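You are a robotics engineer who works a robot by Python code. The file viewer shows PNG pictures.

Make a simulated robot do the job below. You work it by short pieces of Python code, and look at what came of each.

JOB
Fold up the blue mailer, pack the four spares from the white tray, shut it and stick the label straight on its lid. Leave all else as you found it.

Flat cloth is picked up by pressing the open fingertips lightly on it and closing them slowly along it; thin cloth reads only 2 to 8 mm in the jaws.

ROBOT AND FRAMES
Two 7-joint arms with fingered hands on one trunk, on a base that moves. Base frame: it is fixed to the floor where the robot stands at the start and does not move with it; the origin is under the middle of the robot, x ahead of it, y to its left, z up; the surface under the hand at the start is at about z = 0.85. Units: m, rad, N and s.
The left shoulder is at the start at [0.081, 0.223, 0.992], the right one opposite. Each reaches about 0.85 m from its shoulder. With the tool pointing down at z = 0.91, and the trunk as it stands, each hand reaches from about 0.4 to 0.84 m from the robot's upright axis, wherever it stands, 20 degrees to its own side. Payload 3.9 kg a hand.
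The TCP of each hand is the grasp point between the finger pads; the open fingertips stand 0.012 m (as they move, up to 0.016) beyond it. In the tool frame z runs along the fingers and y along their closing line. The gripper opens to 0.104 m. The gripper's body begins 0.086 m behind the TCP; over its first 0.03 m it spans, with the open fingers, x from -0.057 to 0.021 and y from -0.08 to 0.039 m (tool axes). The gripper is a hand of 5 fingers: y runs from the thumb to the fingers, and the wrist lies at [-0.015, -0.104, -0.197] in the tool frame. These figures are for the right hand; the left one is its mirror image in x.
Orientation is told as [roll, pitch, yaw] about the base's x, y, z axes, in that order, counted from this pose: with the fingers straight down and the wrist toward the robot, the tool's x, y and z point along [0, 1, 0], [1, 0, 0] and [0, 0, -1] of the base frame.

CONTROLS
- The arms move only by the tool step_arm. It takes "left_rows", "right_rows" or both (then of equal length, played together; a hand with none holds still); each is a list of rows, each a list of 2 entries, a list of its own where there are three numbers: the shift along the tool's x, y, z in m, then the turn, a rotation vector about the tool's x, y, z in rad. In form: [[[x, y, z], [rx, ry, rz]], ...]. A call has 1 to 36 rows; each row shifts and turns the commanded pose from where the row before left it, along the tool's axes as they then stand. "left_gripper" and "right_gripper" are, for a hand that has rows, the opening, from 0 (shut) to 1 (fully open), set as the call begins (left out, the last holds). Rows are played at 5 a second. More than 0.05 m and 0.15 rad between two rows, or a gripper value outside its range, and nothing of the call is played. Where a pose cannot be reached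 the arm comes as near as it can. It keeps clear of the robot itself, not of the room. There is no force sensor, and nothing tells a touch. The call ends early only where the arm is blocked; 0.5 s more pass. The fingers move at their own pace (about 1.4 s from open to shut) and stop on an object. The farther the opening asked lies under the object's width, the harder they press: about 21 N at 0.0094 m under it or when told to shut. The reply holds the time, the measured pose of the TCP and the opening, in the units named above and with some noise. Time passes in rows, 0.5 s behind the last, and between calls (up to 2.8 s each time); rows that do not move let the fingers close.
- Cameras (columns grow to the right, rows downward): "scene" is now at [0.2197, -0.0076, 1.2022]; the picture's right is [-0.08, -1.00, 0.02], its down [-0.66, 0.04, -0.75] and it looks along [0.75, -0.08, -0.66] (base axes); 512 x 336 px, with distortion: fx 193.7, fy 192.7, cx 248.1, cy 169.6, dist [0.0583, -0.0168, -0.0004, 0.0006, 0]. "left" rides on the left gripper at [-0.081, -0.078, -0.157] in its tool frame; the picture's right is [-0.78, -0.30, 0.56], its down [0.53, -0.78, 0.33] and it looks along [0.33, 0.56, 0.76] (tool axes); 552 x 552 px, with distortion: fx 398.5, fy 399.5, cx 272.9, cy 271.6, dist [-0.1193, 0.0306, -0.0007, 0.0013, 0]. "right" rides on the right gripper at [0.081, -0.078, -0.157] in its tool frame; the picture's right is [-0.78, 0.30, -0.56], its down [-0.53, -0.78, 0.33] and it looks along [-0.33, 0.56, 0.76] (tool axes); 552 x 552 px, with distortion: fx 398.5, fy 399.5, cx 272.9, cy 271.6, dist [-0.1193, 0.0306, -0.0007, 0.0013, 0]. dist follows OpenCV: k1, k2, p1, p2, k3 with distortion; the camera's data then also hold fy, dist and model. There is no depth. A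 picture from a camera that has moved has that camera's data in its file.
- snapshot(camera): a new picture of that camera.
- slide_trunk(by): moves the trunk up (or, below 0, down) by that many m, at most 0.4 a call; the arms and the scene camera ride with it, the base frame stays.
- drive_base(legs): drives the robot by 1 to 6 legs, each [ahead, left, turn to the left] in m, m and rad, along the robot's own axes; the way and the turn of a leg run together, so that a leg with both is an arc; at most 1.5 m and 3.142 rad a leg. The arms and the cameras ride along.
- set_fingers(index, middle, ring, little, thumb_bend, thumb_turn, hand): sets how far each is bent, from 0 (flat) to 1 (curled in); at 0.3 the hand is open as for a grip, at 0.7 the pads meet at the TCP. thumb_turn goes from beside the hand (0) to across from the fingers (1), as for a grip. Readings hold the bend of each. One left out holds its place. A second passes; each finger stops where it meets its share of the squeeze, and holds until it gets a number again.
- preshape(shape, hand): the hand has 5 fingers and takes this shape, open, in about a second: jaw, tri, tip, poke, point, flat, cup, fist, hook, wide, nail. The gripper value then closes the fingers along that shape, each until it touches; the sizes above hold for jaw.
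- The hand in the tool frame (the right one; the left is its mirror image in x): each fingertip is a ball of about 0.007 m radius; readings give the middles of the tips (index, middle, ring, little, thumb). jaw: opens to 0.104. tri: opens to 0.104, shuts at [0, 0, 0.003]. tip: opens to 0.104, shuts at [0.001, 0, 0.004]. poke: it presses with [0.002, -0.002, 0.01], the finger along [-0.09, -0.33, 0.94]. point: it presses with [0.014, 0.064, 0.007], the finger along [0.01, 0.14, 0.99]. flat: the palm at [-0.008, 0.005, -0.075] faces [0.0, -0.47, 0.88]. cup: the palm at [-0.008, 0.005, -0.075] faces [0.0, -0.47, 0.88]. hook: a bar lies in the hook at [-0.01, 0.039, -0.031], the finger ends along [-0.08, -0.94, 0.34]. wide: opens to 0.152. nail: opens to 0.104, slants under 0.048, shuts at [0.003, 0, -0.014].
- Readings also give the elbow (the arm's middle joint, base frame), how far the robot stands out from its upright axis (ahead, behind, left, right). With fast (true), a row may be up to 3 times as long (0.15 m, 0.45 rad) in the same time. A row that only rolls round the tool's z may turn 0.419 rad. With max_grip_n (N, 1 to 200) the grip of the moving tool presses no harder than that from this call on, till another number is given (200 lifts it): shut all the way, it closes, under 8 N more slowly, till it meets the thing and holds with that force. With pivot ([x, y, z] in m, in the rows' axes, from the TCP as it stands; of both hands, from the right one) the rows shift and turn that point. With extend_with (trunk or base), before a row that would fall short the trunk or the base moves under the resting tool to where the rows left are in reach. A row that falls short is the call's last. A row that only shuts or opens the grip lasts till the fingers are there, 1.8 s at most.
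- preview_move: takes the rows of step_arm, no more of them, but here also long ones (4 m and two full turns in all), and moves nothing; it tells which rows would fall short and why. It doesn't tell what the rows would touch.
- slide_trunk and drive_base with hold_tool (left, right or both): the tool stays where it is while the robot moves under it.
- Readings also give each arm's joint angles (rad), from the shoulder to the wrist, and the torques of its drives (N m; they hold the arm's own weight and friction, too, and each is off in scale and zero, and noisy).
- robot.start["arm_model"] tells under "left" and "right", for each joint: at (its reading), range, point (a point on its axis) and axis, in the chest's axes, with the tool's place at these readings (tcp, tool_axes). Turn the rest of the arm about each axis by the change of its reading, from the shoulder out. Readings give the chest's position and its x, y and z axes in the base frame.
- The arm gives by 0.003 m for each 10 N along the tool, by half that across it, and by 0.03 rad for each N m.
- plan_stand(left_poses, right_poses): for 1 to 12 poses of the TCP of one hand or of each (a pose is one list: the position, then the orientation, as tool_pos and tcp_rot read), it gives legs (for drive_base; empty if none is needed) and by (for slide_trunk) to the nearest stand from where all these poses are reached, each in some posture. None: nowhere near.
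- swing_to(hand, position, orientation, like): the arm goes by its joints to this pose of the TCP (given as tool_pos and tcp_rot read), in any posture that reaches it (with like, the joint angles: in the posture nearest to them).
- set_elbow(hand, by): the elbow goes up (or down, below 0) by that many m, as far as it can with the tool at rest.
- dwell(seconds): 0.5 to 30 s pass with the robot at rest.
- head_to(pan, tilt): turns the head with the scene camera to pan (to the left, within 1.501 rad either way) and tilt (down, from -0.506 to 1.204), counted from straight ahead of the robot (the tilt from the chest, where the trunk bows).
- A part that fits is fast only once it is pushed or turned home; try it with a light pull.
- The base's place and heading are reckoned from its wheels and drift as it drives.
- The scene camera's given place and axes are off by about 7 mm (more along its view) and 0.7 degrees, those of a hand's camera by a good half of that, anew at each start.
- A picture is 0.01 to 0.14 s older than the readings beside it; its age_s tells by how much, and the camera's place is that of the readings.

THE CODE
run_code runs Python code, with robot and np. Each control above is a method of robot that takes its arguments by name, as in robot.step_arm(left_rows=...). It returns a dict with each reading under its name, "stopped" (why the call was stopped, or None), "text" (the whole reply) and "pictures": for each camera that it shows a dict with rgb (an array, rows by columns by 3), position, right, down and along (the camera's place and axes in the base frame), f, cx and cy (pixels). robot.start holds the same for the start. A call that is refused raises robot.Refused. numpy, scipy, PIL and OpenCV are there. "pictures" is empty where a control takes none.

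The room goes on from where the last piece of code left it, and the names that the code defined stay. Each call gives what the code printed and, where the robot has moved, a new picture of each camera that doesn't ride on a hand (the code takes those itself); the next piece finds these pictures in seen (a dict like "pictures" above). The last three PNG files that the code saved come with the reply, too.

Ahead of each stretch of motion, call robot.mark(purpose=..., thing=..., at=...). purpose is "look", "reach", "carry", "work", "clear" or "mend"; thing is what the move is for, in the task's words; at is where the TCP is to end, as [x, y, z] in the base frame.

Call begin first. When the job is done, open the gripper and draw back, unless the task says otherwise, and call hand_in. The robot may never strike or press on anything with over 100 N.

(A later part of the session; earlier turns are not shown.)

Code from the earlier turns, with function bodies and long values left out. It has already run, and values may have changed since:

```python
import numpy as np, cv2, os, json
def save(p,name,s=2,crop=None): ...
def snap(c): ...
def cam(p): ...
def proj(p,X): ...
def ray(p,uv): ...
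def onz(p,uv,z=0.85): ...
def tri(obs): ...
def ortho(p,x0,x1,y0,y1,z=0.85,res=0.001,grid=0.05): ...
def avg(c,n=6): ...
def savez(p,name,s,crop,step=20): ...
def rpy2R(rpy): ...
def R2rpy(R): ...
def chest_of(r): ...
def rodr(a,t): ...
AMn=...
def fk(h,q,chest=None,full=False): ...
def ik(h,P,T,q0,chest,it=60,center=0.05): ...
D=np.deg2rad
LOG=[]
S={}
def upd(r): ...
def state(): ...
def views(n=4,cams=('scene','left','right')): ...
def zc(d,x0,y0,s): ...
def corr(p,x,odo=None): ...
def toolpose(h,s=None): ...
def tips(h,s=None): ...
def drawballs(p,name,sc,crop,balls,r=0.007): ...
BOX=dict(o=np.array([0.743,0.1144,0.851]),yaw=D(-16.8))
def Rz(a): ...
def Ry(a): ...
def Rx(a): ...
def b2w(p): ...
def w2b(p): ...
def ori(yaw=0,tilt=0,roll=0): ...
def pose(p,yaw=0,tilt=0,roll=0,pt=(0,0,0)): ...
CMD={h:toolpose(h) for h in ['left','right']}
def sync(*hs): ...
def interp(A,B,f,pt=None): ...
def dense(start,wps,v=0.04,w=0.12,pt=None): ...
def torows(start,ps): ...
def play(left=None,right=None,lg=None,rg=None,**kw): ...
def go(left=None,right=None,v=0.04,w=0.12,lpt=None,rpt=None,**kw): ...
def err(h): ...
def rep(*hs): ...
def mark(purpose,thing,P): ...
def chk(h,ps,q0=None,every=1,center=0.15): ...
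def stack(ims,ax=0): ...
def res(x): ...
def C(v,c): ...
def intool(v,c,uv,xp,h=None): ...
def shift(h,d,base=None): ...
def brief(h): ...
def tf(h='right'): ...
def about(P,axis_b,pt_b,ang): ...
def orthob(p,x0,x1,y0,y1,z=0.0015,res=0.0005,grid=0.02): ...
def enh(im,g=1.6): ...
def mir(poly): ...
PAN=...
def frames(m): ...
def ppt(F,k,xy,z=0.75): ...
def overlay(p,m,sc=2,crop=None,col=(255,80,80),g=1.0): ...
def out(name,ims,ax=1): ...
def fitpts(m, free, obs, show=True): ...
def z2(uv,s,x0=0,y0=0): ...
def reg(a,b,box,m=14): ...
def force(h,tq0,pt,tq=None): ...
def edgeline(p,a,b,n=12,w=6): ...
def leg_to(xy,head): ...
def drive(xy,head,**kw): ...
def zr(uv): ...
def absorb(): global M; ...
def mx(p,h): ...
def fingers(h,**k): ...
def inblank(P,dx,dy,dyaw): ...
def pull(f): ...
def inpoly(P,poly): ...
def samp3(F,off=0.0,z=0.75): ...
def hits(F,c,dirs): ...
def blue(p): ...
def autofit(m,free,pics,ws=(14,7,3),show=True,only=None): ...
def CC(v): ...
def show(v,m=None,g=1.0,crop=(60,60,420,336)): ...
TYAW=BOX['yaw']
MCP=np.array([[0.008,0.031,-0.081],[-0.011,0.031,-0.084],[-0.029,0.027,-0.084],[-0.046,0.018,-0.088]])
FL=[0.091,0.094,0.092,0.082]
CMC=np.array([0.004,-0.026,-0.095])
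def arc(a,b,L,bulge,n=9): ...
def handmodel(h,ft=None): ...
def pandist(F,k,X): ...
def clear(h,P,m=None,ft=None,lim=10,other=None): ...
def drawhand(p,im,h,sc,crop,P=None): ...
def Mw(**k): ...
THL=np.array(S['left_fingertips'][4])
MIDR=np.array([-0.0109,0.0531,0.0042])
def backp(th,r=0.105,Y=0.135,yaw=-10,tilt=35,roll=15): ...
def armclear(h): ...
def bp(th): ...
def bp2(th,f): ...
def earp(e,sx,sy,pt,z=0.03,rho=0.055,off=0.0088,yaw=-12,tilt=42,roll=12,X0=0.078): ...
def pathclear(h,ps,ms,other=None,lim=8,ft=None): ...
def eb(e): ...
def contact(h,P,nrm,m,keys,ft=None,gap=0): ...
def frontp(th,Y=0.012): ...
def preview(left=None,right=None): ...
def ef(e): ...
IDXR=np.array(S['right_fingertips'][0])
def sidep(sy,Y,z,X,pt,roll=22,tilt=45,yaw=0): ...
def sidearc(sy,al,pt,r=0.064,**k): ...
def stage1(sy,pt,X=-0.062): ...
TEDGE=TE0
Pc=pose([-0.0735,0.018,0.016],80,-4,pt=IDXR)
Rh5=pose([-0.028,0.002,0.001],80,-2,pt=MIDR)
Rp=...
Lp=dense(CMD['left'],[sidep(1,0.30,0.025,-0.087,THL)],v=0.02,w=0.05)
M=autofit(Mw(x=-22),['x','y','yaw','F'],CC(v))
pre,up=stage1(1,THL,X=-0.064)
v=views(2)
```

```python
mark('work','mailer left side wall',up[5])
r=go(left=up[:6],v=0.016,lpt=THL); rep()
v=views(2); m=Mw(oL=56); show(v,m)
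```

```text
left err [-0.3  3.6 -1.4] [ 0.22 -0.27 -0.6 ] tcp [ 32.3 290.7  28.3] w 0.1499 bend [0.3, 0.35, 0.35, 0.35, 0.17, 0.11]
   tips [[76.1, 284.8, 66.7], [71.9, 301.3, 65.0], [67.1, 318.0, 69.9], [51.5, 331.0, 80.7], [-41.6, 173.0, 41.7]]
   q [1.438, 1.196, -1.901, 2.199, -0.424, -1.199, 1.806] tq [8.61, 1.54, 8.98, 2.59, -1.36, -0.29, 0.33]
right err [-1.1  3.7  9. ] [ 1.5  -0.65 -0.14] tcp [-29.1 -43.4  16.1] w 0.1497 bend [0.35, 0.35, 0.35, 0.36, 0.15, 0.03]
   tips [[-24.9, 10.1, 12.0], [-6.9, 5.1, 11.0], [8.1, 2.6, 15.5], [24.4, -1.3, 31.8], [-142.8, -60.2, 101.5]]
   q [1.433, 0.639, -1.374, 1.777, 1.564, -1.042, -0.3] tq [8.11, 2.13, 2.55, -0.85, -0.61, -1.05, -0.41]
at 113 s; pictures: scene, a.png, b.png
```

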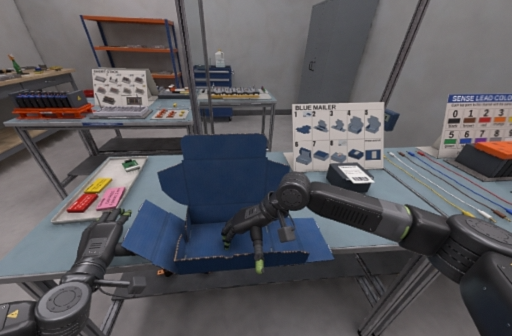

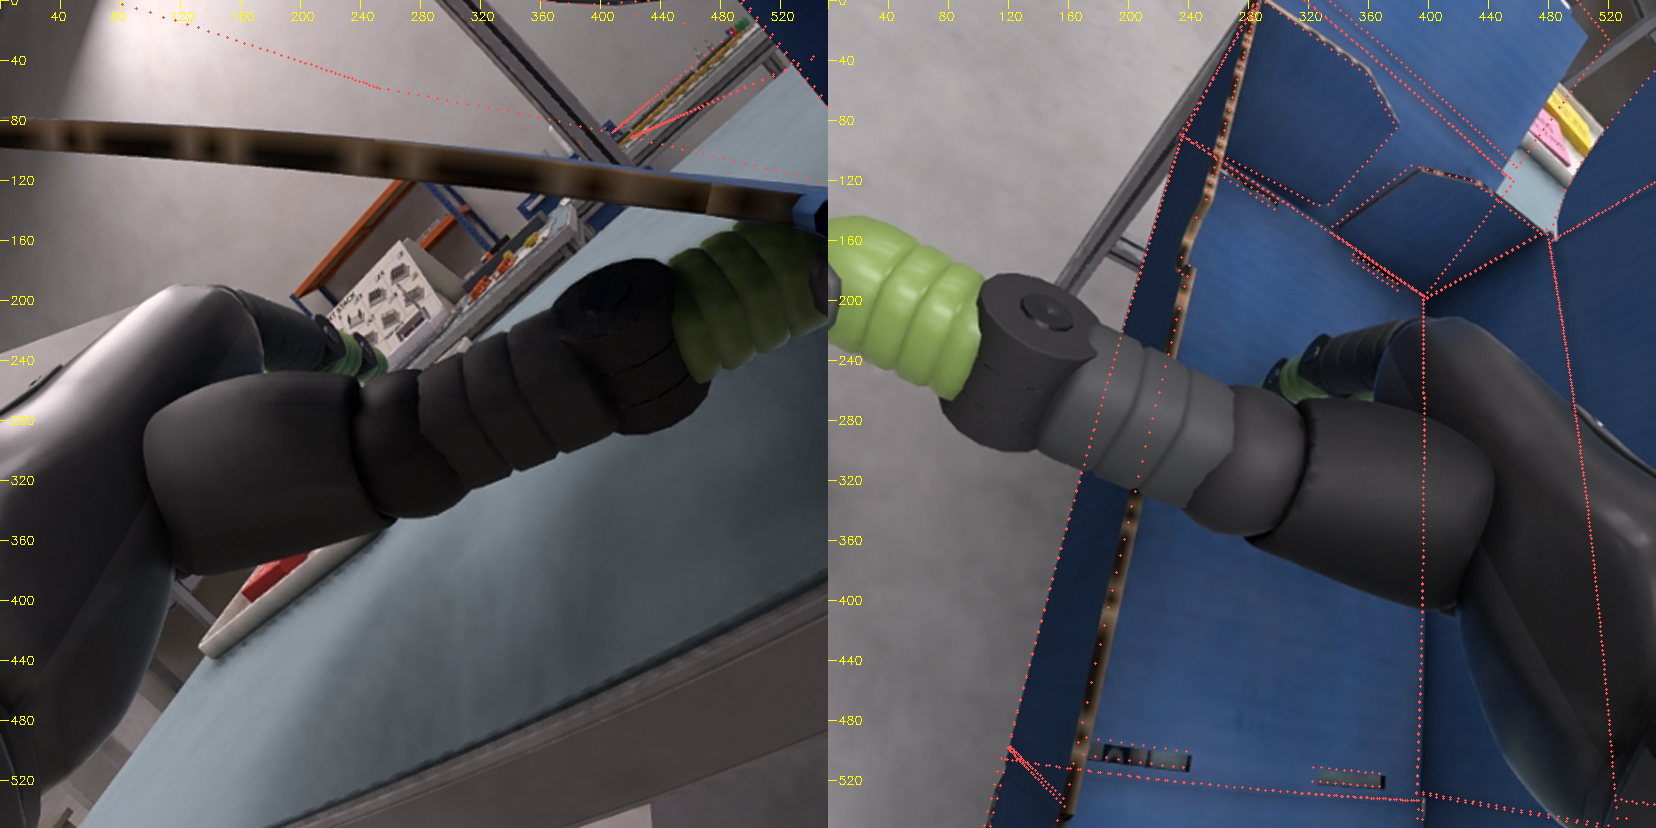

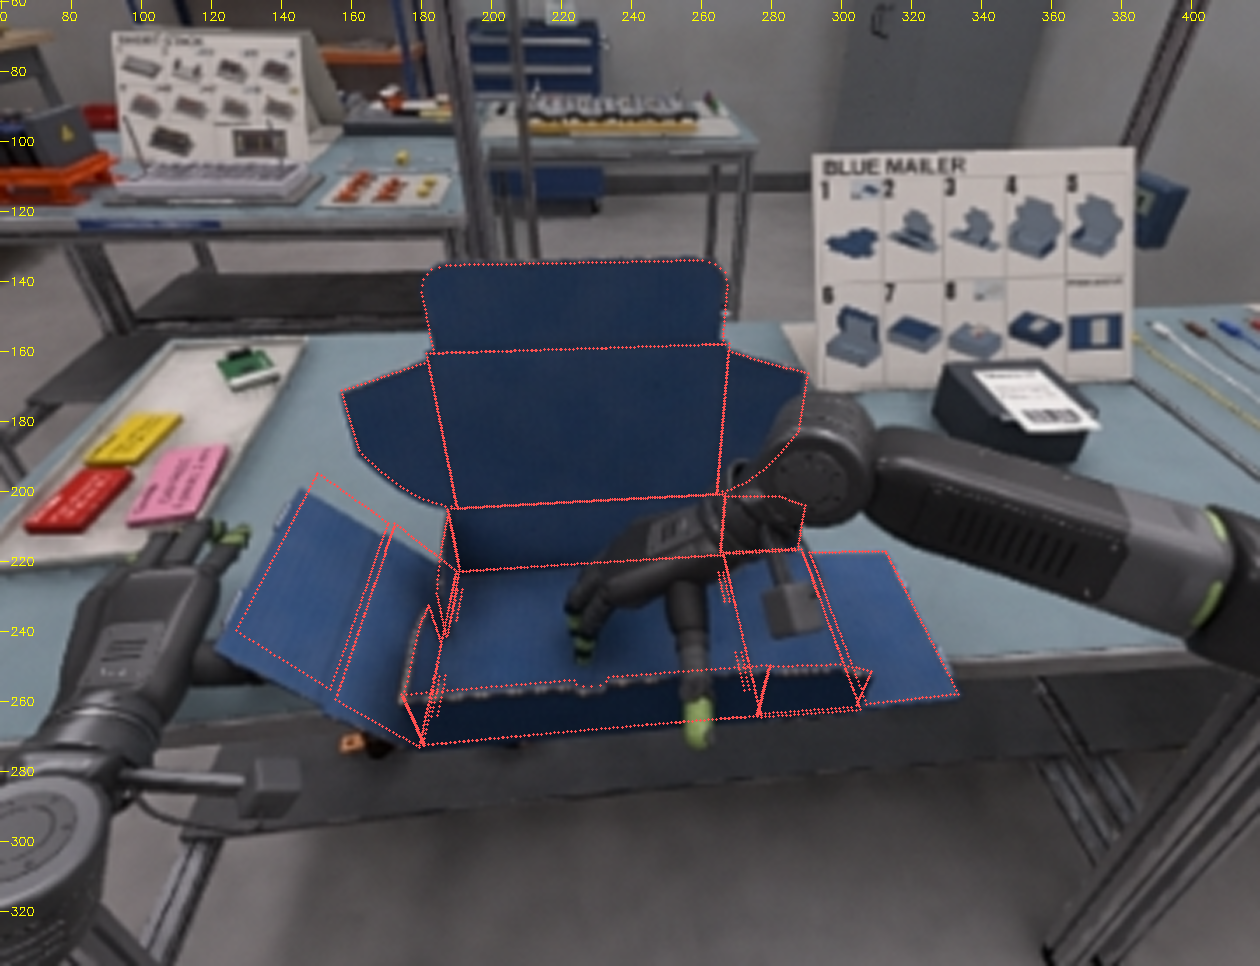

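```python
cor=lambda P: shift('left',[0,-0.002,0.001],P)
mark('work','mailer left side wall',cor(up[-1]))
r=go(left=[cor(p) for p in up[6:]],v=0.014,lpt=THL); rep()
v=views(2); m=autofit(Mw(oL=87),['x','y','yaw','oL','F'],CC(v)); show(v,m)
```

```text
left err [ 1.   3.4 -0.2] [ 0.05 -0.21 -0.66] tcp [ 45.3 249.9  41. ] w 0.1484 bend [0.3, 0.35, 0.35, 0.35, 0.17, 0.14]
   tips [[88.9, 243.8, 79.6], [85.4, 260.4, 77.1], [81.4, 277.5, 81.3], [66.4, 291.7, 91.4], [-32.7, 137.6, 55.3]]
   q [1.484, 1.107, -1.89, 2.201, -0.354, -1.22, 1.803] tq [8.81, 1.77, 8.3, 1.96, -1.38, -0.12, 0.29]
right err [0.4 2.8 5.3] [ 1.03 -0.38 -0.03] tcp [-27.7 -44.3  12.4] w 0.1497 bend [0.35, 0.35, 0.35, 0.36, 0.15, 0.03]
   tips [[-23.1, 8.3, 7.5], [-5.1, 5.3, 9.2], [9.4, 1.8, 11.2], [25.8, -2.0, 27.5], [-141.0, -60.6, 98.5]]
   q [1.435, 0.639, -1.375, 1.777, 1.564, -1.045, -0.298] tq [10.45, 1.09, 4.19, -0.99, -0.6, -0.58, -0.37]
{'x': -0.1, 'y': 0.6, 'yaw': 0.0, 'oL': 88.8, 'F': 81.9} n [23, 110, 368] med 0.57
at 115 s; pictures: scene, a.png, b.png
```

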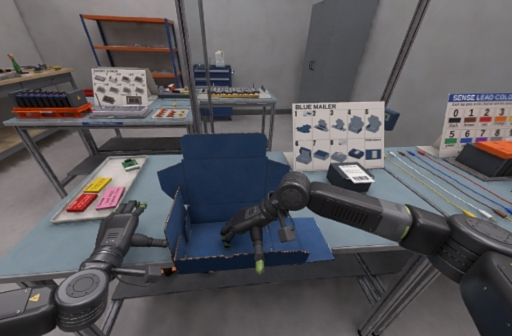

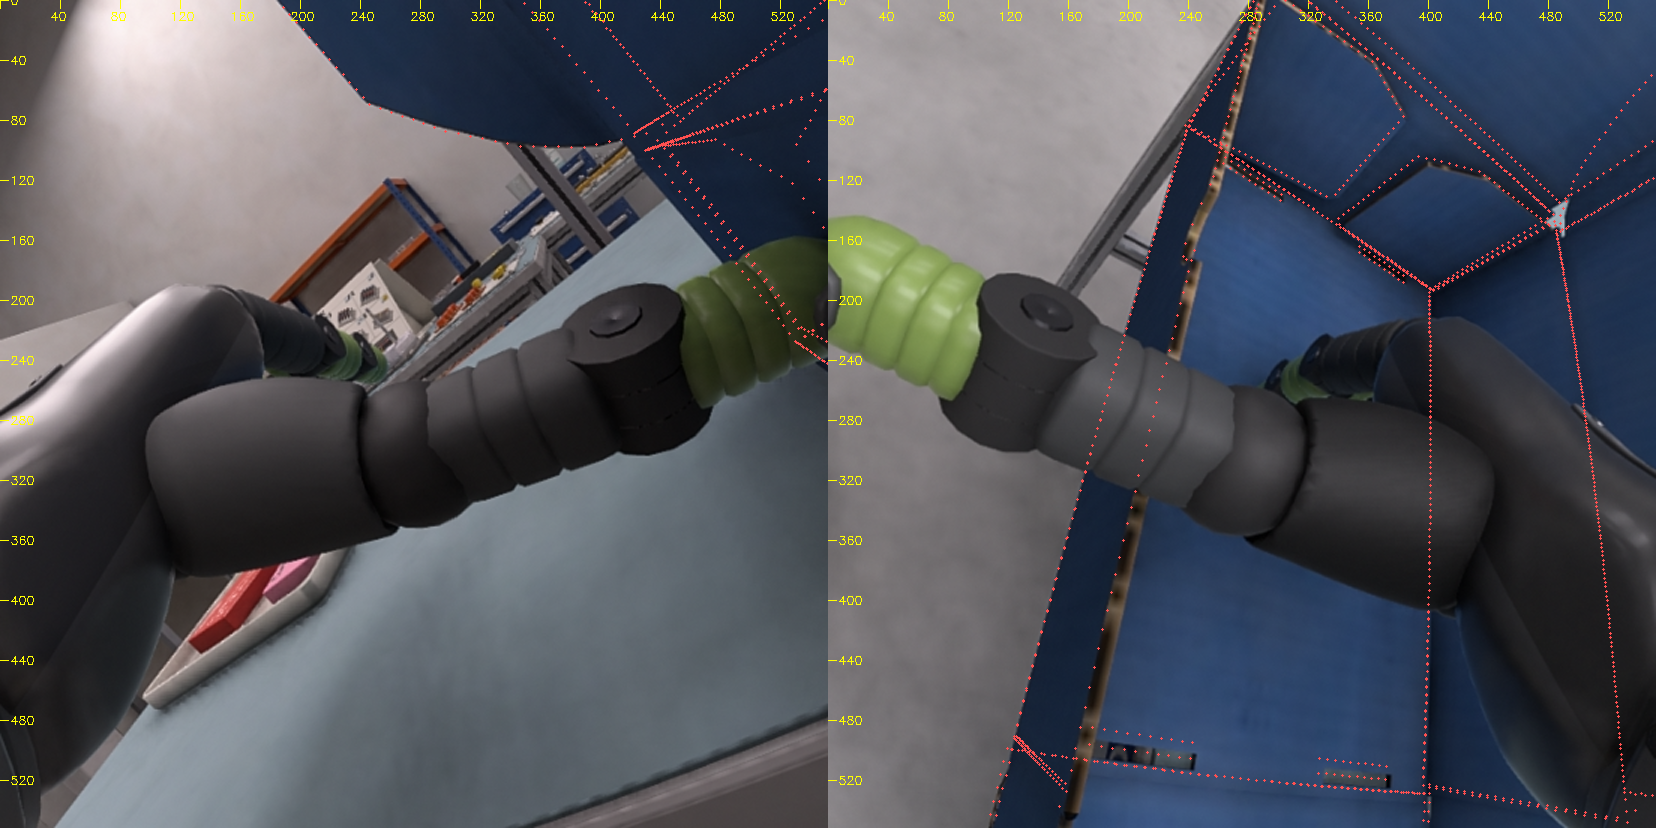

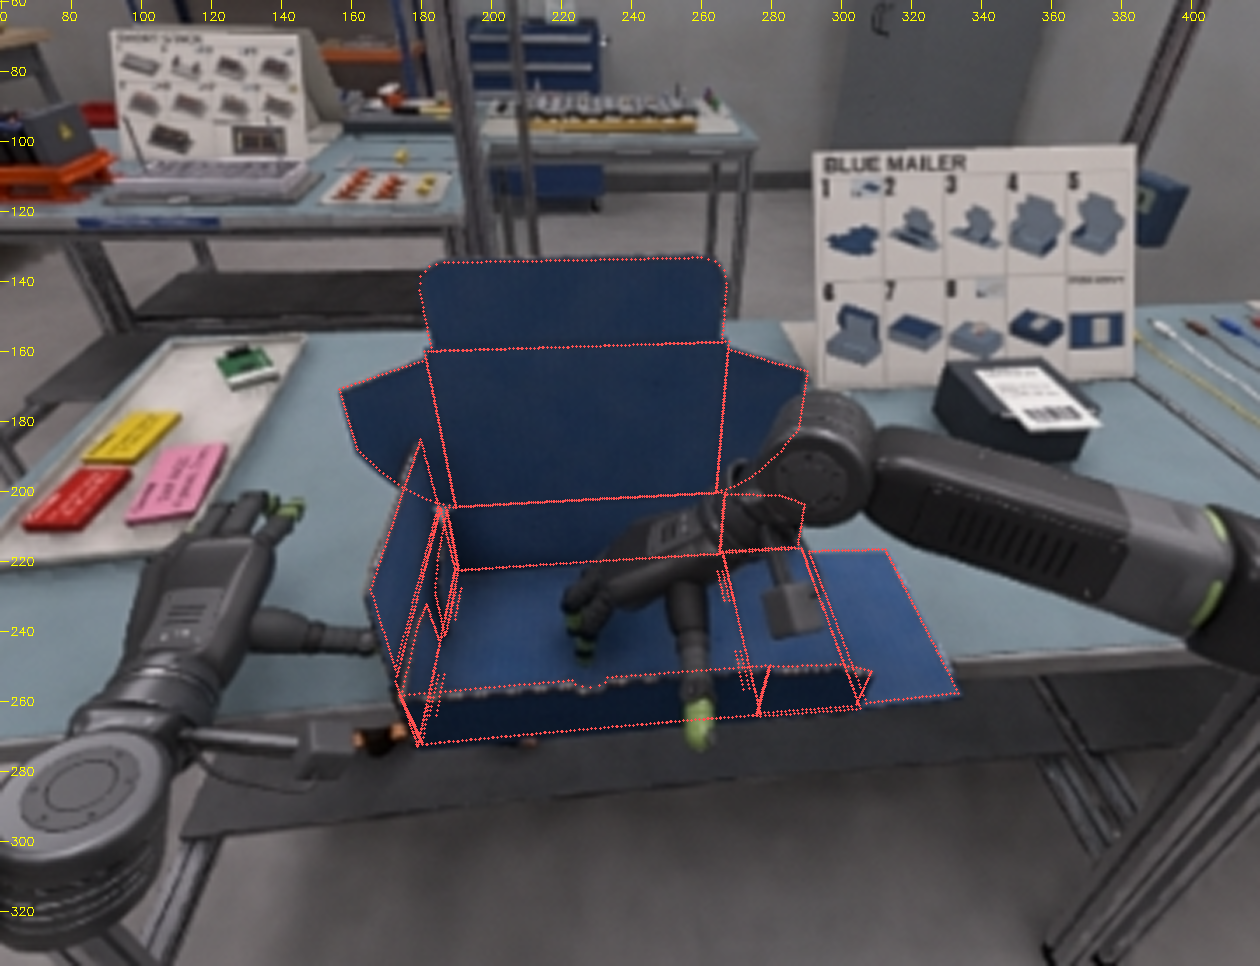

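```python
rows=[]
for v_ in LOG:
    s=v_['S']
    for h in ('left','right'):
        if h+'_bend' in s: rows.append((tuple(np.round(s[h+'_bend'],2)),np.round(np.array([mx(p,h) for p in s[h+'_fingertips']])*1000,1)))
seenk=set()
for b,t in sorted(rows,key=lambda r:r[0][1]):
    k=(round(b[1],2),round(b[4],1),round(b[5],1))
    if k in seenk: continue
    seenk.add(k); print([float(x) for x in b],'idx',t[0],'mid',t[1],'thumb',t[4])
print(MCP,CMC,FL)
```

```text
[0.3, 0.29, 0.3, 0.3, 0.3, 0.97] idx [ 5.9 58.2  3.2] mid [-12.9  61.2   4.3] thumb [ -0.4 -59.1   2.3]
[0.3, 0.3, 0.3, 0.3, 0.3, 0.97] idx [ 5.9 58.2  3.2] mid [-11.5  59.3   3.9] thumb [ -0.4 -59.1   2.3]
[0.3, 0.33, 0.3, 0.3, 0.3, 0.97] idx [ 5.9 58.2  3.2] mid [-8.8 55.1  4.5] thumb [ -0.6 -58.8   2. ]
[0.3, 0.34, 0.35, 0.35, 0.18, 0.01] idx [ 5.9 58.2  3.2] mid [-9.  53.8  2.8] thumb [107.9 -39.9 -85.3]
[0.3, 0.35, 0.35, 0.35, 0.23, 0.69] idx [ 5.9 58.2  3.2] mid [-11.1  53.1   4. ] thumb [ 45.1 -71.2 -10.6]
[0.3, 0.35, 0.35, 0.36, 0.15, 0.03] idx [ 5.8 57.5  3. ] mid [-12.   51.1   5. ] thumb [107.6 -39.7 -85.8]
[0.3, 0.35, 0.35, 0.35, 0.02, 0.09] idx [ 5.9 58.2  3.2] mid [-10.7  53.8   4.1] thumb [107.3 -43.  -84.2]
[0.3, 0.35, 0.35, 0.35, 0.14, 0.14] idx [ 5.9 58.2  3.2] mid [-10.7  53.8   4.1] thumb [105.1 -44.1 -72.9]
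[0.3, 0.35, 0.35, 0.35, 0.15, 0.08] idx [ 5.9 58.2  3.2] mid [-10.7  53.8   4.1] thumb [108.3 -38.9 -83.7]
[0.3, 0.35, 0.35, 0.35, 0.27, 0.04] idx [ 5.9 58.2  3.2] mid [-10.7  53.8   4.1] thumb [107.9 -38.4 -82.3]
[0.35, 0.36, 0.35, 0.36, 0.15, 0.03] idx [ 6.5 53.3  3.7] mid [-11.2  52.    4.2] thumb [107.6 -39.7 -85.8]
[0.39, 0.42, 0.5, 0.69, 0.16, 0.55] idx [ 6.5 46.5  3.8] mid [-11.   44.7   0.3] thumb [ 66.7 -67.6 -23.2]
[0.31, 0.92, 0.93, 0.93, 0.3, 0.97] idx [ 0.9 58.5  2.5] mid [ -8.2  -3.2 -46.7] thumb [  0.  -59.7   2.1]
[0.62, 0.93, 0.95, 0.96, 0.4, 1.0] idx [  0.6  29.2 -14.4] mid [ -8.8  -3.4 -47.3] thumb [  1.1 -30.  -15.6]
[[ 0.008  0.031 -0.081]
 [-0.011  0.031 -0.084]
 [-0.029  0.027 -0.084]
 [-0.046  0.018 -0.088]] [ 0.004 -0.026 -0.095] [0.091, 0.094, 0.092, 0.082]
at 115 s; pictures: none, as the robot has not moved
```

```python
FT0=np.array([[0.006,0.059,0.003],[-0.011,0.059,0.004],[-0.028,0.06,0],[-0.043,0.057,-0.019],[0,-0.008,0.003]])
def FTh(h,ft=FT0): return np.array([mx(p,h) for p in ft])
TH=np.array([0,-0.008,0.003]); FP=np.array([0,0.059,0.004])
def rollp(sy,u,z,tilt,pt,X=0.0,dyaw=0): return pose([X,sy*(0.1235-u/1000),z/1000],sy*(-90+dyaw),tilt,0,pt=pt)
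def uz(sy,P,pt): q=w2b(P[0]+P[1]@pt); return np.round([(0.1235-sy*q[1])*1000,q[2]*1000],1)
def wallstate(sy,F,rad=7.75):
    u,z=F
    a=180-np.degrees(np.arctan2(z,u))+np.degrees(np.arcsin(rad/np.hypot(u,z)))
    if a<=90: return dict(o=a,s=0,i=0,r=np.hypot(u,z))
    best=None
    for b in np.arange(0,181,0.5):
        h=np.array([0,75.8])+6.3*np.array([np.sin(D(b/2)),np.cos(D(b/2))]); d=np.array([np.sin(D(b)),np.cos(D(b))]); n=np.array([-d[1],d[0]])
        if (np.array(F)-h)@n>=rad and (np.array(F)-h)@d>0: return dict(o=90,s=b/2,i=b/2,r=(np.array(F)-h)@d)
    return dict(o=90,s=90,i=90,r=75.8-z)
def mside(sy,w,m=None):
    k='L' if sy>0 else 'R'; m=dict(m or M); m.update({'o'+k:w['o'],'s'+k:w['s'],'i'+k:w['i']}); return m
def arcF(a,r=130): t=D(a); return (-r*np.cos(t)-7.75*np.sin(t),r*np.sin(t)-7.75*np.cos(t))
def rollpath(sy,X=0.0):
    up=[rollp(sy,*arcF(a,r),t,FP,X) for a,r,t in ((44,135,45),(56,135,48),(68,134,50),(80,132,52),(90,130,54))]
    up+=[rollp(sy,12,127,56,FP,X)]
    ro=[rollp(sy,-8.5,z,t,TH,X) for z,t in ((65,55),(65,42),(64,30),(63,18),(61,7),(57,-2),(53,-10))]
    return up,ro
up2,ro=rollpath(1,X=-0.005)
other=toolpose('right')
for P in up2+ro:
    F=uz(1,P,FP); w=wallstate(1,F); print('F',F,'T',uz(1,P,TH),{k:round(float(x)) for k,x in w.items()},clear('left',P,mside(1,w),FTh('left'),lim=6,other=other))
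cur=CMD['left']
rel=[sidearc(1,70,THL,X=-0.036,roll=8),pose([-0.05,0.185,0.035],-15,45,8,pt=THL),pose([-0.075,0.22,0.04],-35,45,5,pt=THL),pose([-0.10,0.27,0.07],-60,45,0,pt=THL)]
for P in rel+[up2[0]]: print(np.round(w2b(P[0]),3),np.round(w2b(P[0]+P[1]@THL),3),np.round(w2b(P[0]+P[1]@FP),3),clear('left',P,Mw(oL=46),lim=10))
q=chk('left',rel+up2+ro)
```

```text
F [-102.5   88.2] T [-150.6   41.5] {'o': 44, 's': 0, 'i': 0, 'r': 135} {'ringtip:iL': 0, 'index:iL': 0, 'ring:iL': 1, 'middle:iL': 1, 'middletip:iL': 2, 'indextip:iL': 2, 'littletip:iL': 3, 'other middletip-middle': 207}
F [-81.9 107.6] T [-127.5   58.5] {'o': 56, 's': 0, 'i': 0, 'r': 135} {'ringtip:iL': 1, 'middletip:iL': 1, 'indextip:iL': 2, 'index:iL': 4, 'middle:iL': 4, 'ring:iL': 5, 'other middletip-middle': 191}
F [-57.4 121.3] T [-101.2   70.7] {'o': 68, 's': 0, 'i': 0, 'r': 134} {'middletip:iL': 1, 'ringtip:iL': 2, 'indextip:iL': 2, 'other middletip-middle': 170}
F [-30.6 128.6] T [-72.6  76.5] {'o': 80, 's': 0, 'i': 0, 'r': 132} {'middletip:iL': 1, 'indextip:iL': 2, 'ringtip:iL': 3, 'other middletip-middle': 148}
F [ -7.7 130. ] T [-47.9  76.4] {'o': 90, 's': 0, 'i': 0, 'r': 48} {'middletip:iL': 1, 'indextip:iL': 2, 'ringtip:iL': 4, 'other middletip-middle': 127}
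F [ 12. 127.] T [-26.3  72. ] {'o': 90, 's': 12, 'i': 12, 'r': 46} {'middletip:iL': 1, 'indextip:iL': 2, 'ringtip:iL': 5, 'other middletip-middle': 108}
F [ 30.7 119.3] T [-8.5 65. ] {'o': 90, 's': 23, 'i': 23, 'r': 46} {'thumbtip:oL': 0, 'middletip:iL': 1, 'indextip:iL': 2, 'ringtip:iL': 5, 'thumbtip:eFL': 6, 'thumbtip:sL': 6, 'other middletip-middle': 88}
F [ 42.  109.1] T [-8.5 65. ] {'o': 90, 's': 32, 'i': 32, 'r': 47} {'thumbtip:oL': 0, 'middletip:iL': 1, 'indextip:iL': 2, 'ringtip:iL': 5, 'thumbtip:eFL': 6, 'thumbtip:sL': 6, 'other indextip-middle': 74}
F [50.  96.6] T [-8.5 64. ] {'o': 90, 's': 40, 'i': 40, 'r': 48} {'thumbtip:oL': 0, 'middletip:iL': 0, 'indextip:iL': 1, 'ringtip:iL': 4, 'thumbtip:eFL': 5, 'other indextip-middle': 62}
F [55.5 82.8] T [-8.5 63. ] {'o': 90, 's': 48, 'i': 48, 'r': 50} {'thumbtip:oL': 0, 'middletip:iL': 1, 'indextip:iL': 1, 'thumbtip:eFL': 5, 'ringtip:iL': 5, 'other indextip-middle': 52}
F [58.1 68.2] T [-8.5 61. ] {'o': 90, 's': 55, 'i': 55, 'r': 53} {'thumbtip:oL': 0, 'middletip:iL': 1, 'indextip:iL': 1, 'thumbtip:eFL': 5, 'ringtip:iL': 5, 'other indextip-middle': 45}
F [58.4 53.7] T [-8.5 57. ] {'o': 90, 's': 62, 'i': 62, 'r': 58} {'thumbtip:oL': 0, 'middletip:iL': 1, 'indextip:iL': 2, 'thumbtip:eFL': 5, 'ringtip:iL': 5, 'thumb:oL': 6, 'other indextip-middle': 43}
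F [57.3 40.4] T [-8.5 53. ] {'o': 90, 's': 67, 'i': 67, 'r': 63} {'thumbtip:oL': 0, 'middletip:iL': 1, 'indextip:iL': 2, 'thumb:oL': 4, 'thumbtip:eFL': 5, 'ringtip:iL': 5, 'other index-middle': 41}
[0.041 0.272 0.036] [-0.036  0.154  0.057] [0.086 0.273 0.075] {'thumb:oL': -9, 'thumb:sL': -9, 'thumb:iL': -5, 'thumbtip:oL': 0, 'palm:iL': 5}
[0.055 0.28  0.014] [-0.05   0.185  0.035] [0.099 0.269 0.053] {}
[0.058 0.267 0.015] [-0.075  0.22   0.04 ] [0.094 0.242 0.054] {}
[0.038 0.247 0.038] [-0.1   0.27  0.07] [0.06  0.209 0.077] {'index:iL': -2, 'indextip:iL': 0, 'middle:iL': 6}
[-0.005  0.271  0.049] [-0.113  0.359  0.081] [-0.005  0.226  0.088] {'index:iL': 6, 'indextip:iL': 7, 'middle:iL': 9, 'ring:iL': 10}
0 [ 1.23  1.16 -1.61  2.19 -0.37 -1.17  1.69] e 0.0000 m 0.32 elbow [-0.32  0.51  0.19] wrist [-0.17  0.26  0.1 ]
1 [ 1.06  1.26 -1.45  2.04 -0.58 -0.69  1.82] e 0.0000 m 0.48 elbow [-0.36  0.52  0.18] wrist [-0.15  0.32  0.08]
2 [ 1.04  1.29 -1.37  1.83 -1.72 -0.21  2.96] e 0.0000 m 0.04 elbow [-0.37  0.52  0.19] wrist [-0.12  0.39  0.08]
3 [ 2.27  1.04 -2.57  1.71 -2.16 -0.82  3.  ] e 0.2775 m 0.00 elbow [-0.3   0.49  0.34] wrist [-0.05  0.39  0.2 ]
4 [ 2.28  0.94 -2.57  1.44 -2.52 -1.42  3.  ] e 0.3864 m 0.00 elbow [-0.28  0.47  0.35] wrist [-0.    0.42  0.24]
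5 [ 2.28  0.91 -2.57  1.48 -2.45 -1.42  3.  ] e 0.3756 m 0.00 elbow [-0.28  0.47  0.36] wrist [-0.    0.41  0.24]
6 [ 2.28  0.87 -2.57  1.53 -2.38 -1.4   3.  ] e 0.3621 m 0.00 elbow [-0.27  0.46  0.36] wrist [-0.    0.38  0.24]
7 [ 2.25  0.82 -2.57  1.56 -2.3  -1.39  3.  ] e 0.3397 m 0.00 elbow [-0.26  0.45  0.36] wrist [-0.    0.35  0.23]
8 [ 2.2   0.77 -2.57  1.56 -2.24 -1.39  3.  ] e 0.3150 m 0.00 elbow [-0.24  0.43  0.36] wrist [0.   0.33 0.21]
9 [ 2.14  0.71 -2.57  1.55 -2.18 -1.39  3.  ] e 0.2906 m 0.00 elbow [-0.22  0.42  0.35] wrist [0.01 0.31 0.18]
10 [ 2.13  0.67 -2.57  1.56 -2.15 -1.36  3.  ] e 0.2795 m 0.00 elbow [-0.21  0.41  0.35] wrist [0.01 0.3  0.18]
11 [ 2.34  0.66 -2.57  1.72 -2.21 -1.15  3.  ] e 0.3338 m 0.00 elbow [-0.24  0.41  0.4 ] wrist [-0.02  0.26  0.25]
12 [ 2.52  0.6  -2.57  1.87 -2.23 -1.01  3.  ] e 0.3871 m 0.00 elbow [-0.26  0.39  0.45] wrist [-0.06  0.22  0.31]
13 [ 2.67  0.47 -2.57  2.   -2.21 -0.92  3.  ] e 0.4298 m 0.00 elbow [-0.28  0.35  0.49] wrist [-0.1   0.17  0.34]
14 [ 2.76  0.29 -2.57  2.07 -2.17 -0.88  3.  ] e 0.4562 m 0.00 elbow [-0.29  0.3   0.52] wrist [-0.13  0.12  0.34]
15 [ 2.8   0.13 -2.57  2.11 -2.12 -0.88  3.  ] e 0.4723 m 0.00 elbow [-0.3   0.25  0.54] wrist [-0.15  0.08  0.33]
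16 [ 2.83 -0.03 -2.57  2.14 -2.07 -0.9   3.  ] e 0.4866 m 0.00 elbow [-0.31  0.19  0.54] wrist [-0.17  0.05  0.32]
at 115 s; pictures: none, as the robot has not moved
```

```python
print(AMn['left']['rg'].round(2).tolist())
rng=np.random.default_rng(0)
def allik(h,P,n=40):
    sols=[]
    for i in range(n):
        rg=AMn[h]['rg']; q0=rng.uniform(rg[:,0],rg[:,1]); q0[:4]=np.array(S[h+'_joint angles'][:4])+rng.normal(0,0.25,4)
        q,e,m,pts=ik(h,P[0],P[1],q0,chest_of(S),it=80,center=0.15)
        if e<0.001 and not any(np.abs(q[4:]-s[4:]).max()<0.5 for s in sols): sols.append(q); print(np.round(q,2),'m %.2f'%m,'elbow',np.round(w2b(pts[3]),2))
    return sols
for P in (up2[0],ro[0],ro[-1]): print('--'); s=allik('left',P)
```

```text
[[-1.15, 2.97], [-0.4, 2.57], [-2.57, 2.57], [0.03, 2.51], [-2.86, 2.86], [-2.01, 2.01], [-3.0, 3.0]]
--
[ 1.33  1.03 -1.47  1.11 -0.19  1.46  1.33] m 0.54 elbow [-0.28  0.49  0.19]
[ 1.79  0.95 -2.3   1.11 -2.86 -1.48 -2.09] m 0.00 elbow [-0.26  0.47  0.26]
[ 0.8   0.74 -0.28  1.11  2.21 -1.72 -1.41] m 0.29 elbow [-0.29  0.43  0.08]
--
[ 1.31  0.93 -1.48  1.39 -0.02  1.13  1.29] m 0.88 elbow [-0.26  0.47  0.18]
[ 1.73  0.86 -2.16  1.39 -2.7  -1.19 -2.17] m 0.16 elbow [-0.23  0.45  0.25]
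[ 0.68  0.48 -0.18  1.39  2.11 -1.49 -1.24] m 0.52 elbow [-0.28  0.36  0.02]
[ 0.86  0.77 -0.71  1.39 -0.58  1.23  1.66] m 0.77 elbow [-0.28  0.43  0.08]
--
[ 1.54  0.69 -1.33  1.6   1.77 -1.36 -0.7 ] m 0.64 elbow [-0.2   0.41  0.22]
[ 1.85  0.7  -1.78  1.6  -1.11  1.12  2.35] m 0.65 elbow [-0.2   0.41  0.29]
at 115 s; pictures: none, as the robot has not moved
```

```python
relp=[sidearc(1,72,THL,X=-0.036,roll=7),sidearc(1,55,THL,X=-0.038,roll=10),pose([-0.045,0.205,0.045],0,45,10,pt=THL),pose([-0.05,0.235,0.06],-6,45,6,pt=THL)]
qA=chk('left',relp)
for P in relp: print(np.round(w2b(P[0]),3),clear('left',P,Mw(oL=46),lim=15))
St=rollp(1,*arcF(36,140),47,FP,-0.005)
qB,e,m_,_=ik('left',St[0],St[1],[1.33,1.03,-1.47,1.11,-0.19,1.46,1.33],chest_of(S),center=0.15); print(qB.round(2),e)
for f in np.linspace(0,1,9):
    q=qA+(qB-qA)*f; P=fk('left',q,chest_of(S))[:2]; print(round(f,2),np.round(w2b(P[0]),3),np.round(w2b(P[0]+P[1]@FP),3),clear('left',P,Mw(oL=46),FTh('left'),lim=25))
chk('left',[St]+up2+ro,qB)
```

```text
0 [ 1.23  1.16 -1.61  2.18 -0.38 -1.16  1.7 ] e 0.0000 m 0.33 elbow [-0.32  0.51  0.19] wrist [-0.17  0.26  0.1 ]
1 [ 1.07  1.19 -1.46  2.19 -0.41 -1.16  1.64] e 0.0000 m 0.33 elbow [-0.34  0.51  0.17] wrist [-0.18  0.27  0.09]
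2 [ 0.95  1.29 -1.34  2.17 -0.44 -1.04  1.69] e 0.0000 m 0.34 elbow [-0.37  0.52  0.18] wrist [-0.18  0.31  0.09]
3 [ 0.89  1.39 -1.24  2.08 -0.5  -0.7   1.81] e 0.0000 m 0.43 elbow [-0.4   0.53  0.2 ] wrist [-0.17  0.36  0.1 ]
[0.043 0.269 0.036] {'thumb:oL': -8, 'thumb:sL': -8, 'thumb:iL': -7, 'thumbtip:oL': 3, 'palm:iL': 3, 'index:iL': 9, 'thumbtip:sL': 14}
[0.036 0.288 0.029] {'thumbtip:oL': 0, 'thumb:oL': 4, 'thumb:sL': 5, 'thumb:iL': 7, 'thumbtip:sL': 9, 'thumbtip:iL': 15}
[0.029 0.326 0.027] {}
[0.042 0.342 0.036] {}
[ 1.23  1.   -1.34  1.02 -0.22  1.54  1.32] 3.281798994666947e-16
0.0 [0.042 0.342 0.036] [0.086 0.338 0.075] {'thumbtip:table': 21, 'thumb:table': 22}
0.12 [0.058 0.324 0.011] [0.104 0.311 0.046] {'thumbtip:table': -4, 'thumb:table': -2}
0.25 [ 0.067  0.307 -0.007] [0.111 0.285 0.025] {'thumbtip:table': -22, 'thumb:table': -19, 'indextip:table': 19, 'middletip:table': 20, 'ringtip:table': 25}
0.38 [ 0.068  0.292 -0.018] [0.109 0.262 0.012] {'thumbtip:table': -33, 'thumb:table': -30, 'middletip:table': 6, 'indextip:table': 6, 'ringtip:table': 11, 'index:table': 15, 'middle:table': 15, 'ring:table': 19}
0.5 [ 0.063  0.281 -0.021] [0.098 0.244 0.009] {'thumbtip:table': -36, 'thumb:table': -33, 'middletip:table': 3, 'indextip:table': 3, 'ringtip:table': 7, 'index:table': 12, 'middle:table': 12, 'ring:table': 15, 'littletip:table': 21}
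0.62 [ 0.052  0.273 -0.016] [0.08  0.231 0.015] {'thumbtip:table': -31, 'thumb:table': -28, 'middletip:table': 8, 'indextip:table': 9, 'ringtip:table': 12, 'middle:table': 17, 'index:table': 18, 'ring:table': 20}
0.75 [ 0.036  0.271 -0.004] [0.056 0.226 0.029] {'thumbtip:table': -19, 'thumb:table': -17, 'middletip:table': 23, 'indextip:table': 24}
0.88 [0.017 0.274 0.013] [0.027 0.229 0.05 ] {'thumbtip:table': -2, 'thumb:table': 0}
1.0 [-0.005  0.284  0.036] [-0.005  0.241  0.076] {'thumbtip:table': 20, 'thumb:table': 21, 'ringtip:iL': 25}
0 [ 1.22  1.   -1.32  1.02 -0.24  1.55  1.33] e 0.0000 m 0.46 elbow [-0.28  0.48  0.17] wrist [0.01 0.5  0.09]
1 [ 1.24  1.02 -1.31  1.11 -0.27  1.48  1.38] e 0.0000 m 0.53 elbow [-0.29  0.48  0.18] wrist [0.01 0.48 0.11]
2 [ 1.23  1.02 -1.28  1.18 -0.24  1.42  1.41] e 0.0000 m 0.58 elbow [-0.29  0.48  0.18] wrist [0.01 0.46 0.12]
3 [ 1.22  1.01 -1.25  1.25 -0.22  1.36  1.43] e 0.0000 m 0.65 elbow [-0.29  0.48  0.17] wrist [0.01 0.44 0.13]
4 [ 1.2   0.99 -1.23  1.31 -0.21  1.28  1.44] e 0.0000 m 0.72 elbow [-0.28  0.48  0.17] wrist [0.01 0.41 0.12]
5 [ 1.17  0.96 -1.21  1.35 -0.2   1.23  1.43] e 0.0000 m 0.78 elbow [-0.28  0.47  0.16] wrist [0.01 0.39 0.12]
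6 [ 1.13  0.93 -1.2   1.37 -0.18  1.19  1.41] e 0.0000 m 0.82 elbow [-0.27  0.47  0.15] wrist [0.01 0.37 0.1 ]
7 [ 1.13  0.91 -1.2   1.39 -0.21  1.14  1.42] e 0.0000 m 0.87 elbow [-0.27  0.46  0.14] wrist [0.01 0.35 0.1 ]
8 [ 1.28  0.94 -1.3   1.47 -0.41  1.06  1.6 ] e 0.0000 m 0.95 elbow [-0.26  0.47  0.17] wrist [0.01 0.34 0.15]
9 [ 1.42  0.93 -1.39  1.53 -0.6   1.02  1.79] e 0.0000 m 0.98 elbow [-0.25  0.47  0.2 ] wrist [0.01 0.32 0.19]
10 [ 1.56  0.89 -1.49  1.57 -0.8   1.03  1.99] e 0.0000 m 0.94 elbow [-0.24  0.46  0.23] wrist [0.01 0.29 0.22]
11 [ 1.67  0.84 -1.57  1.59 -0.96  1.07  2.16] e 0.0000 m 0.84 elbow [-0.22  0.44  0.25] wrist [0.01 0.25 0.25]
12 [ 1.73  0.77 -1.63  1.6  -1.08  1.12  2.29] e 0.0000 m 0.72 elbow [-0.21  0.43  0.26] wrist [0.01 0.22 0.26]
13 [ 1.78  0.71 -1.67  1.6  -1.17  1.18  2.38] e 0.0000 m 0.62 elbow [-0.2   0.41  0.28] wrist [0.01 0.19 0.27]
at 115 s; pictures: none, as the robot has not moved
```

```python
A=pose([0.03,0.335,0.06],-12,48,3); B=pose([0.012,0.315,0.06],-60,50,0)
relp=[sidearc(1,72,THL,X=-0.036,roll=7),sidearc(1,55,THL,X=-0.038,roll=9),pose([-0.045,0.205,0.05],-2,46,8,pt=THL),A]
qA=chk('left',relp,center=0.05)
for P in relp: print(np.round(w2b(P[0]),3),clear('left',P,Mw(oL=46),lim=15))
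q0=qA.copy(); q0[5]=0.6; q0[3]=1.5
qB,e,m_,_=ik('left',B[0],B[1],q0,chest_of(S),center=0.05); print(qB.round(2),e)
for f in np.linspace(0,1,7):
    q=qA+(qB-qA)*f; P=fk('left',q,chest_of(S))[:2]; print(round(f,2),np.round(w2b(P[0]),3),np.round(w2b(P[0]+P[1]@FP),3),clear('left',P,Mw(oL=46),FTh('left'),lim=30))
St=rollp(1,*arcF(37,138),47,FP,-0.005)
print(pathclear('left',dense(B,[St],0.01,0.05),Mw(oL=46),lim=25,ft=FTh('left')))
chk('left',dense(B,[St]),qB)
```

```text
0 [ 1.37  1.15 -1.78  2.18 -0.37 -1.18  1.77] e 0.0000 m 0.33 elbow [-0.32  0.51  0.2 ] wrist [-0.17  0.26  0.1 ]
1 [ 1.27  1.19 -1.7   2.18 -0.41 -1.17  1.74] e 0.0000 m 0.34 elbow [-0.33  0.51  0.19] wrist [-0.18  0.27  0.09]
2 [ 1.21  1.31 -1.62  2.14 -0.49 -0.98  1.82] e 0.0000 m 0.37 elbow [-0.37  0.53  0.2 ] wrist [-0.18  0.32  0.09]
3 [ 1.17  1.48 -1.53  2.09 -0.75 -0.55  2.12] e 0.0000 m 0.43 elbow [-0.42  0.54  0.23] wrist [-0.18  0.38  0.11]
[0.043 0.269 0.036] {'thumb:oL': -8, 'thumb:sL': -8, 'thumb:iL': -7, 'thumbtip:oL': 3, 'palm:iL': 3, 'index:iL': 9, 'thumbtip:sL': 14}
[0.038 0.287 0.028] {'thumbtip:oL': -1, 'thumb:oL': 4, 'thumb:sL': 5, 'thumb:iL': 7, 'thumbtip:sL': 9}
[0.037 0.321 0.03 ] {}
[0.03  0.335 0.06 ] {}
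[ 1.09  1.32 -1.29  1.45  0.06  0.94  1.23] 2.643362093801111e-16
0.0 [0.03  0.335 0.06 ] [0.072 0.326 0.101] {}
0.17 [0.034 0.336 0.024] [0.08  0.32  0.058] {'thumbtip:table': 9, 'thumb:table': 11}
0.33 [0.032 0.333 0.002] [0.078 0.31  0.031] {'thumbtip:table': -13, 'thumb:table': -9, 'middletip:table': 25, 'indextip:table': 26}
0.5 [ 0.028  0.326 -0.005] [0.071 0.297 0.023] {'thumbtip:table': -19, 'thumb:table': -15, 'middletip:table': 17, 'indextip:table': 18, 'ringtip:table': 21, 'middle:table': 26, 'index:table': 27, 'ring:table': 29}
0.67 [0.022 0.318 0.004] [0.06  0.284 0.034] {'thumbtip:table': -11, 'thumb:table': -8, 'middletip:table': 27, 'indextip:table': 29}
0.83 [0.017 0.314 0.026] [0.048 0.277 0.062] {'thumbtip:table': 11, 'thumb:table': 13}
1.0 [0.012 0.315 0.06 ] [0.032 0.28  0.103] {}
{'thumbtip:table': (21, 10), 'ringtip:iL': (22, 10), 'thumb:table': (22, 10), 'index:iL': (23, 9), 'indextip:iL': (23, 10), 'middletip:iL': (23, 10), 'ring:iL': (23, 10), 'middle:iL': (23, 10)}
0 [ 1.09  1.26 -1.26  1.37 -0.03  1.06  1.28] e 0.0000 m 0.95 elbow [-0.36  0.52  0.19] wrist [-0.07  0.51  0.1 ]
1 [ 1.1   1.2  -1.24  1.29 -0.11  1.18  1.32] e 0.0000 m 0.83 elbow [-0.34  0.51  0.18] wrist [-0.05  0.51  0.1 ]
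2 [ 1.12  1.13 -1.23  1.2  -0.18  1.3   1.34] e 0.0000 m 0.70 elbow [-0.32  0.5   0.17] wrist [-0.03  0.51  0.1 ]
3 [ 1.14  1.06 -1.23  1.12 -0.23  1.42  1.35] e 0.0000 m 0.58 elbow [-0.3   0.49  0.17] wrist [-0.01  0.5   0.1 ]
4 [ 1.18  0.99 -1.25  1.03 -0.27  1.54  1.35] e 0.0000 m 0.47 elbow [-0.28  0.48  0.16] wrist [0.01 0.5  0.09]
at 115 s; pictures: none, as the robot has not moved
```

```python
A=pose([0.025,0.335,0.055],-10,38,3)
relp=[sidearc(1,72,THL,X=-0.036,roll=7),sidearc(1,55,THL,X=-0.038,roll=9),pose([-0.045,0.205,0.052],-2,43,8,pt=THL),A]
qA=chk('left',relp,center=0.05); print(clear('left',A,Mw(oL=46),lim=30),w2b(A[0]+A[1]@THL))
mark('reach','mailer left inner wall',A)
r=go(left=relp,v=0.025,lpt=THL); rep()
v=views(2); m=autofit(Mw(oL=46),['x','y','yaw','oL'],CC(v)); show(v,m)
```

```text
0 [ 1.37  1.15 -1.78  2.18 -0.37 -1.18  1.77] e 0.0000 m 0.33 elbow [-0.32  0.51  0.2 ] wrist [-0.17  0.26  0.1 ]
1 [ 1.27  1.19 -1.7   2.18 -0.41 -1.17  1.74] e 0.0000 m 0.34 elbow [-0.33  0.51  0.19] wrist [-0.18  0.27  0.09]
2 [ 1.23  1.31 -1.63  2.15 -0.39 -0.96  1.75] e 0.0000 m 0.36 elbow [-0.37  0.53  0.21] wrist [-0.18  0.32  0.1 ]
3 [ 1.3   1.49 -1.55  2.13 -0.18 -0.52  1.63] e 0.0000 m 0.38 elbow [-0.41  0.54  0.23] wrist [-0.18  0.38  0.15]
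{'thumbtip:iL': 18, 'thumb:iL': 23} [-0.07367349  0.2384513   0.09311037]
left err [0.5 2.  1.1] [ 0.27 -0.21 -0.1 ] tcp [ 25.5 337.   56.1] w 0.1477 bend [0.3, 0.35, 0.35, 0.35, 0.19, 0.14]
   tips [[71.6, 322.7, 89.3], [71.2, 339.7, 86.6], [71.1, 357.2, 90.6], [60.7, 374.3, 102.0], [-70.2, 242.7, 83.8]]
   q [1.634, 1.496, -1.895, 2.135, -0.216, -0.517, 1.684] tq [5.33, 1.38, 8.36, 0.97, -0.81, -0.19, 0.16]
right err [0.6 1.6 7. ] [ 1.34 -0.56 -0.14] tcp [-27.4 -45.5  14.1] w 0.1487 bend [0.36, 0.35, 0.35, 0.36, 0.15, 0.03]
   tips [[-24.5, 5.3, 9.9], [-6.4, 5.1, 9.4], [9.8, 0.5, 13.3], [26.1, -3.4, 29.6], [-141.0, -62.1, 99.8]]
   q [1.436, 0.639, -1.374, 1.777, 1.564, -1.045, -0.297] tq [9.25, 1.73, 3.17, -0.37, -0.4, -1.04, -0.29]
{'x': -0.7, 'y': 0.7, 'yaw': 0.1, 'oL': 51.0} n [46, 152, 394] med 0.62
at 116 s; pictures: scene, a.png, b.png
```

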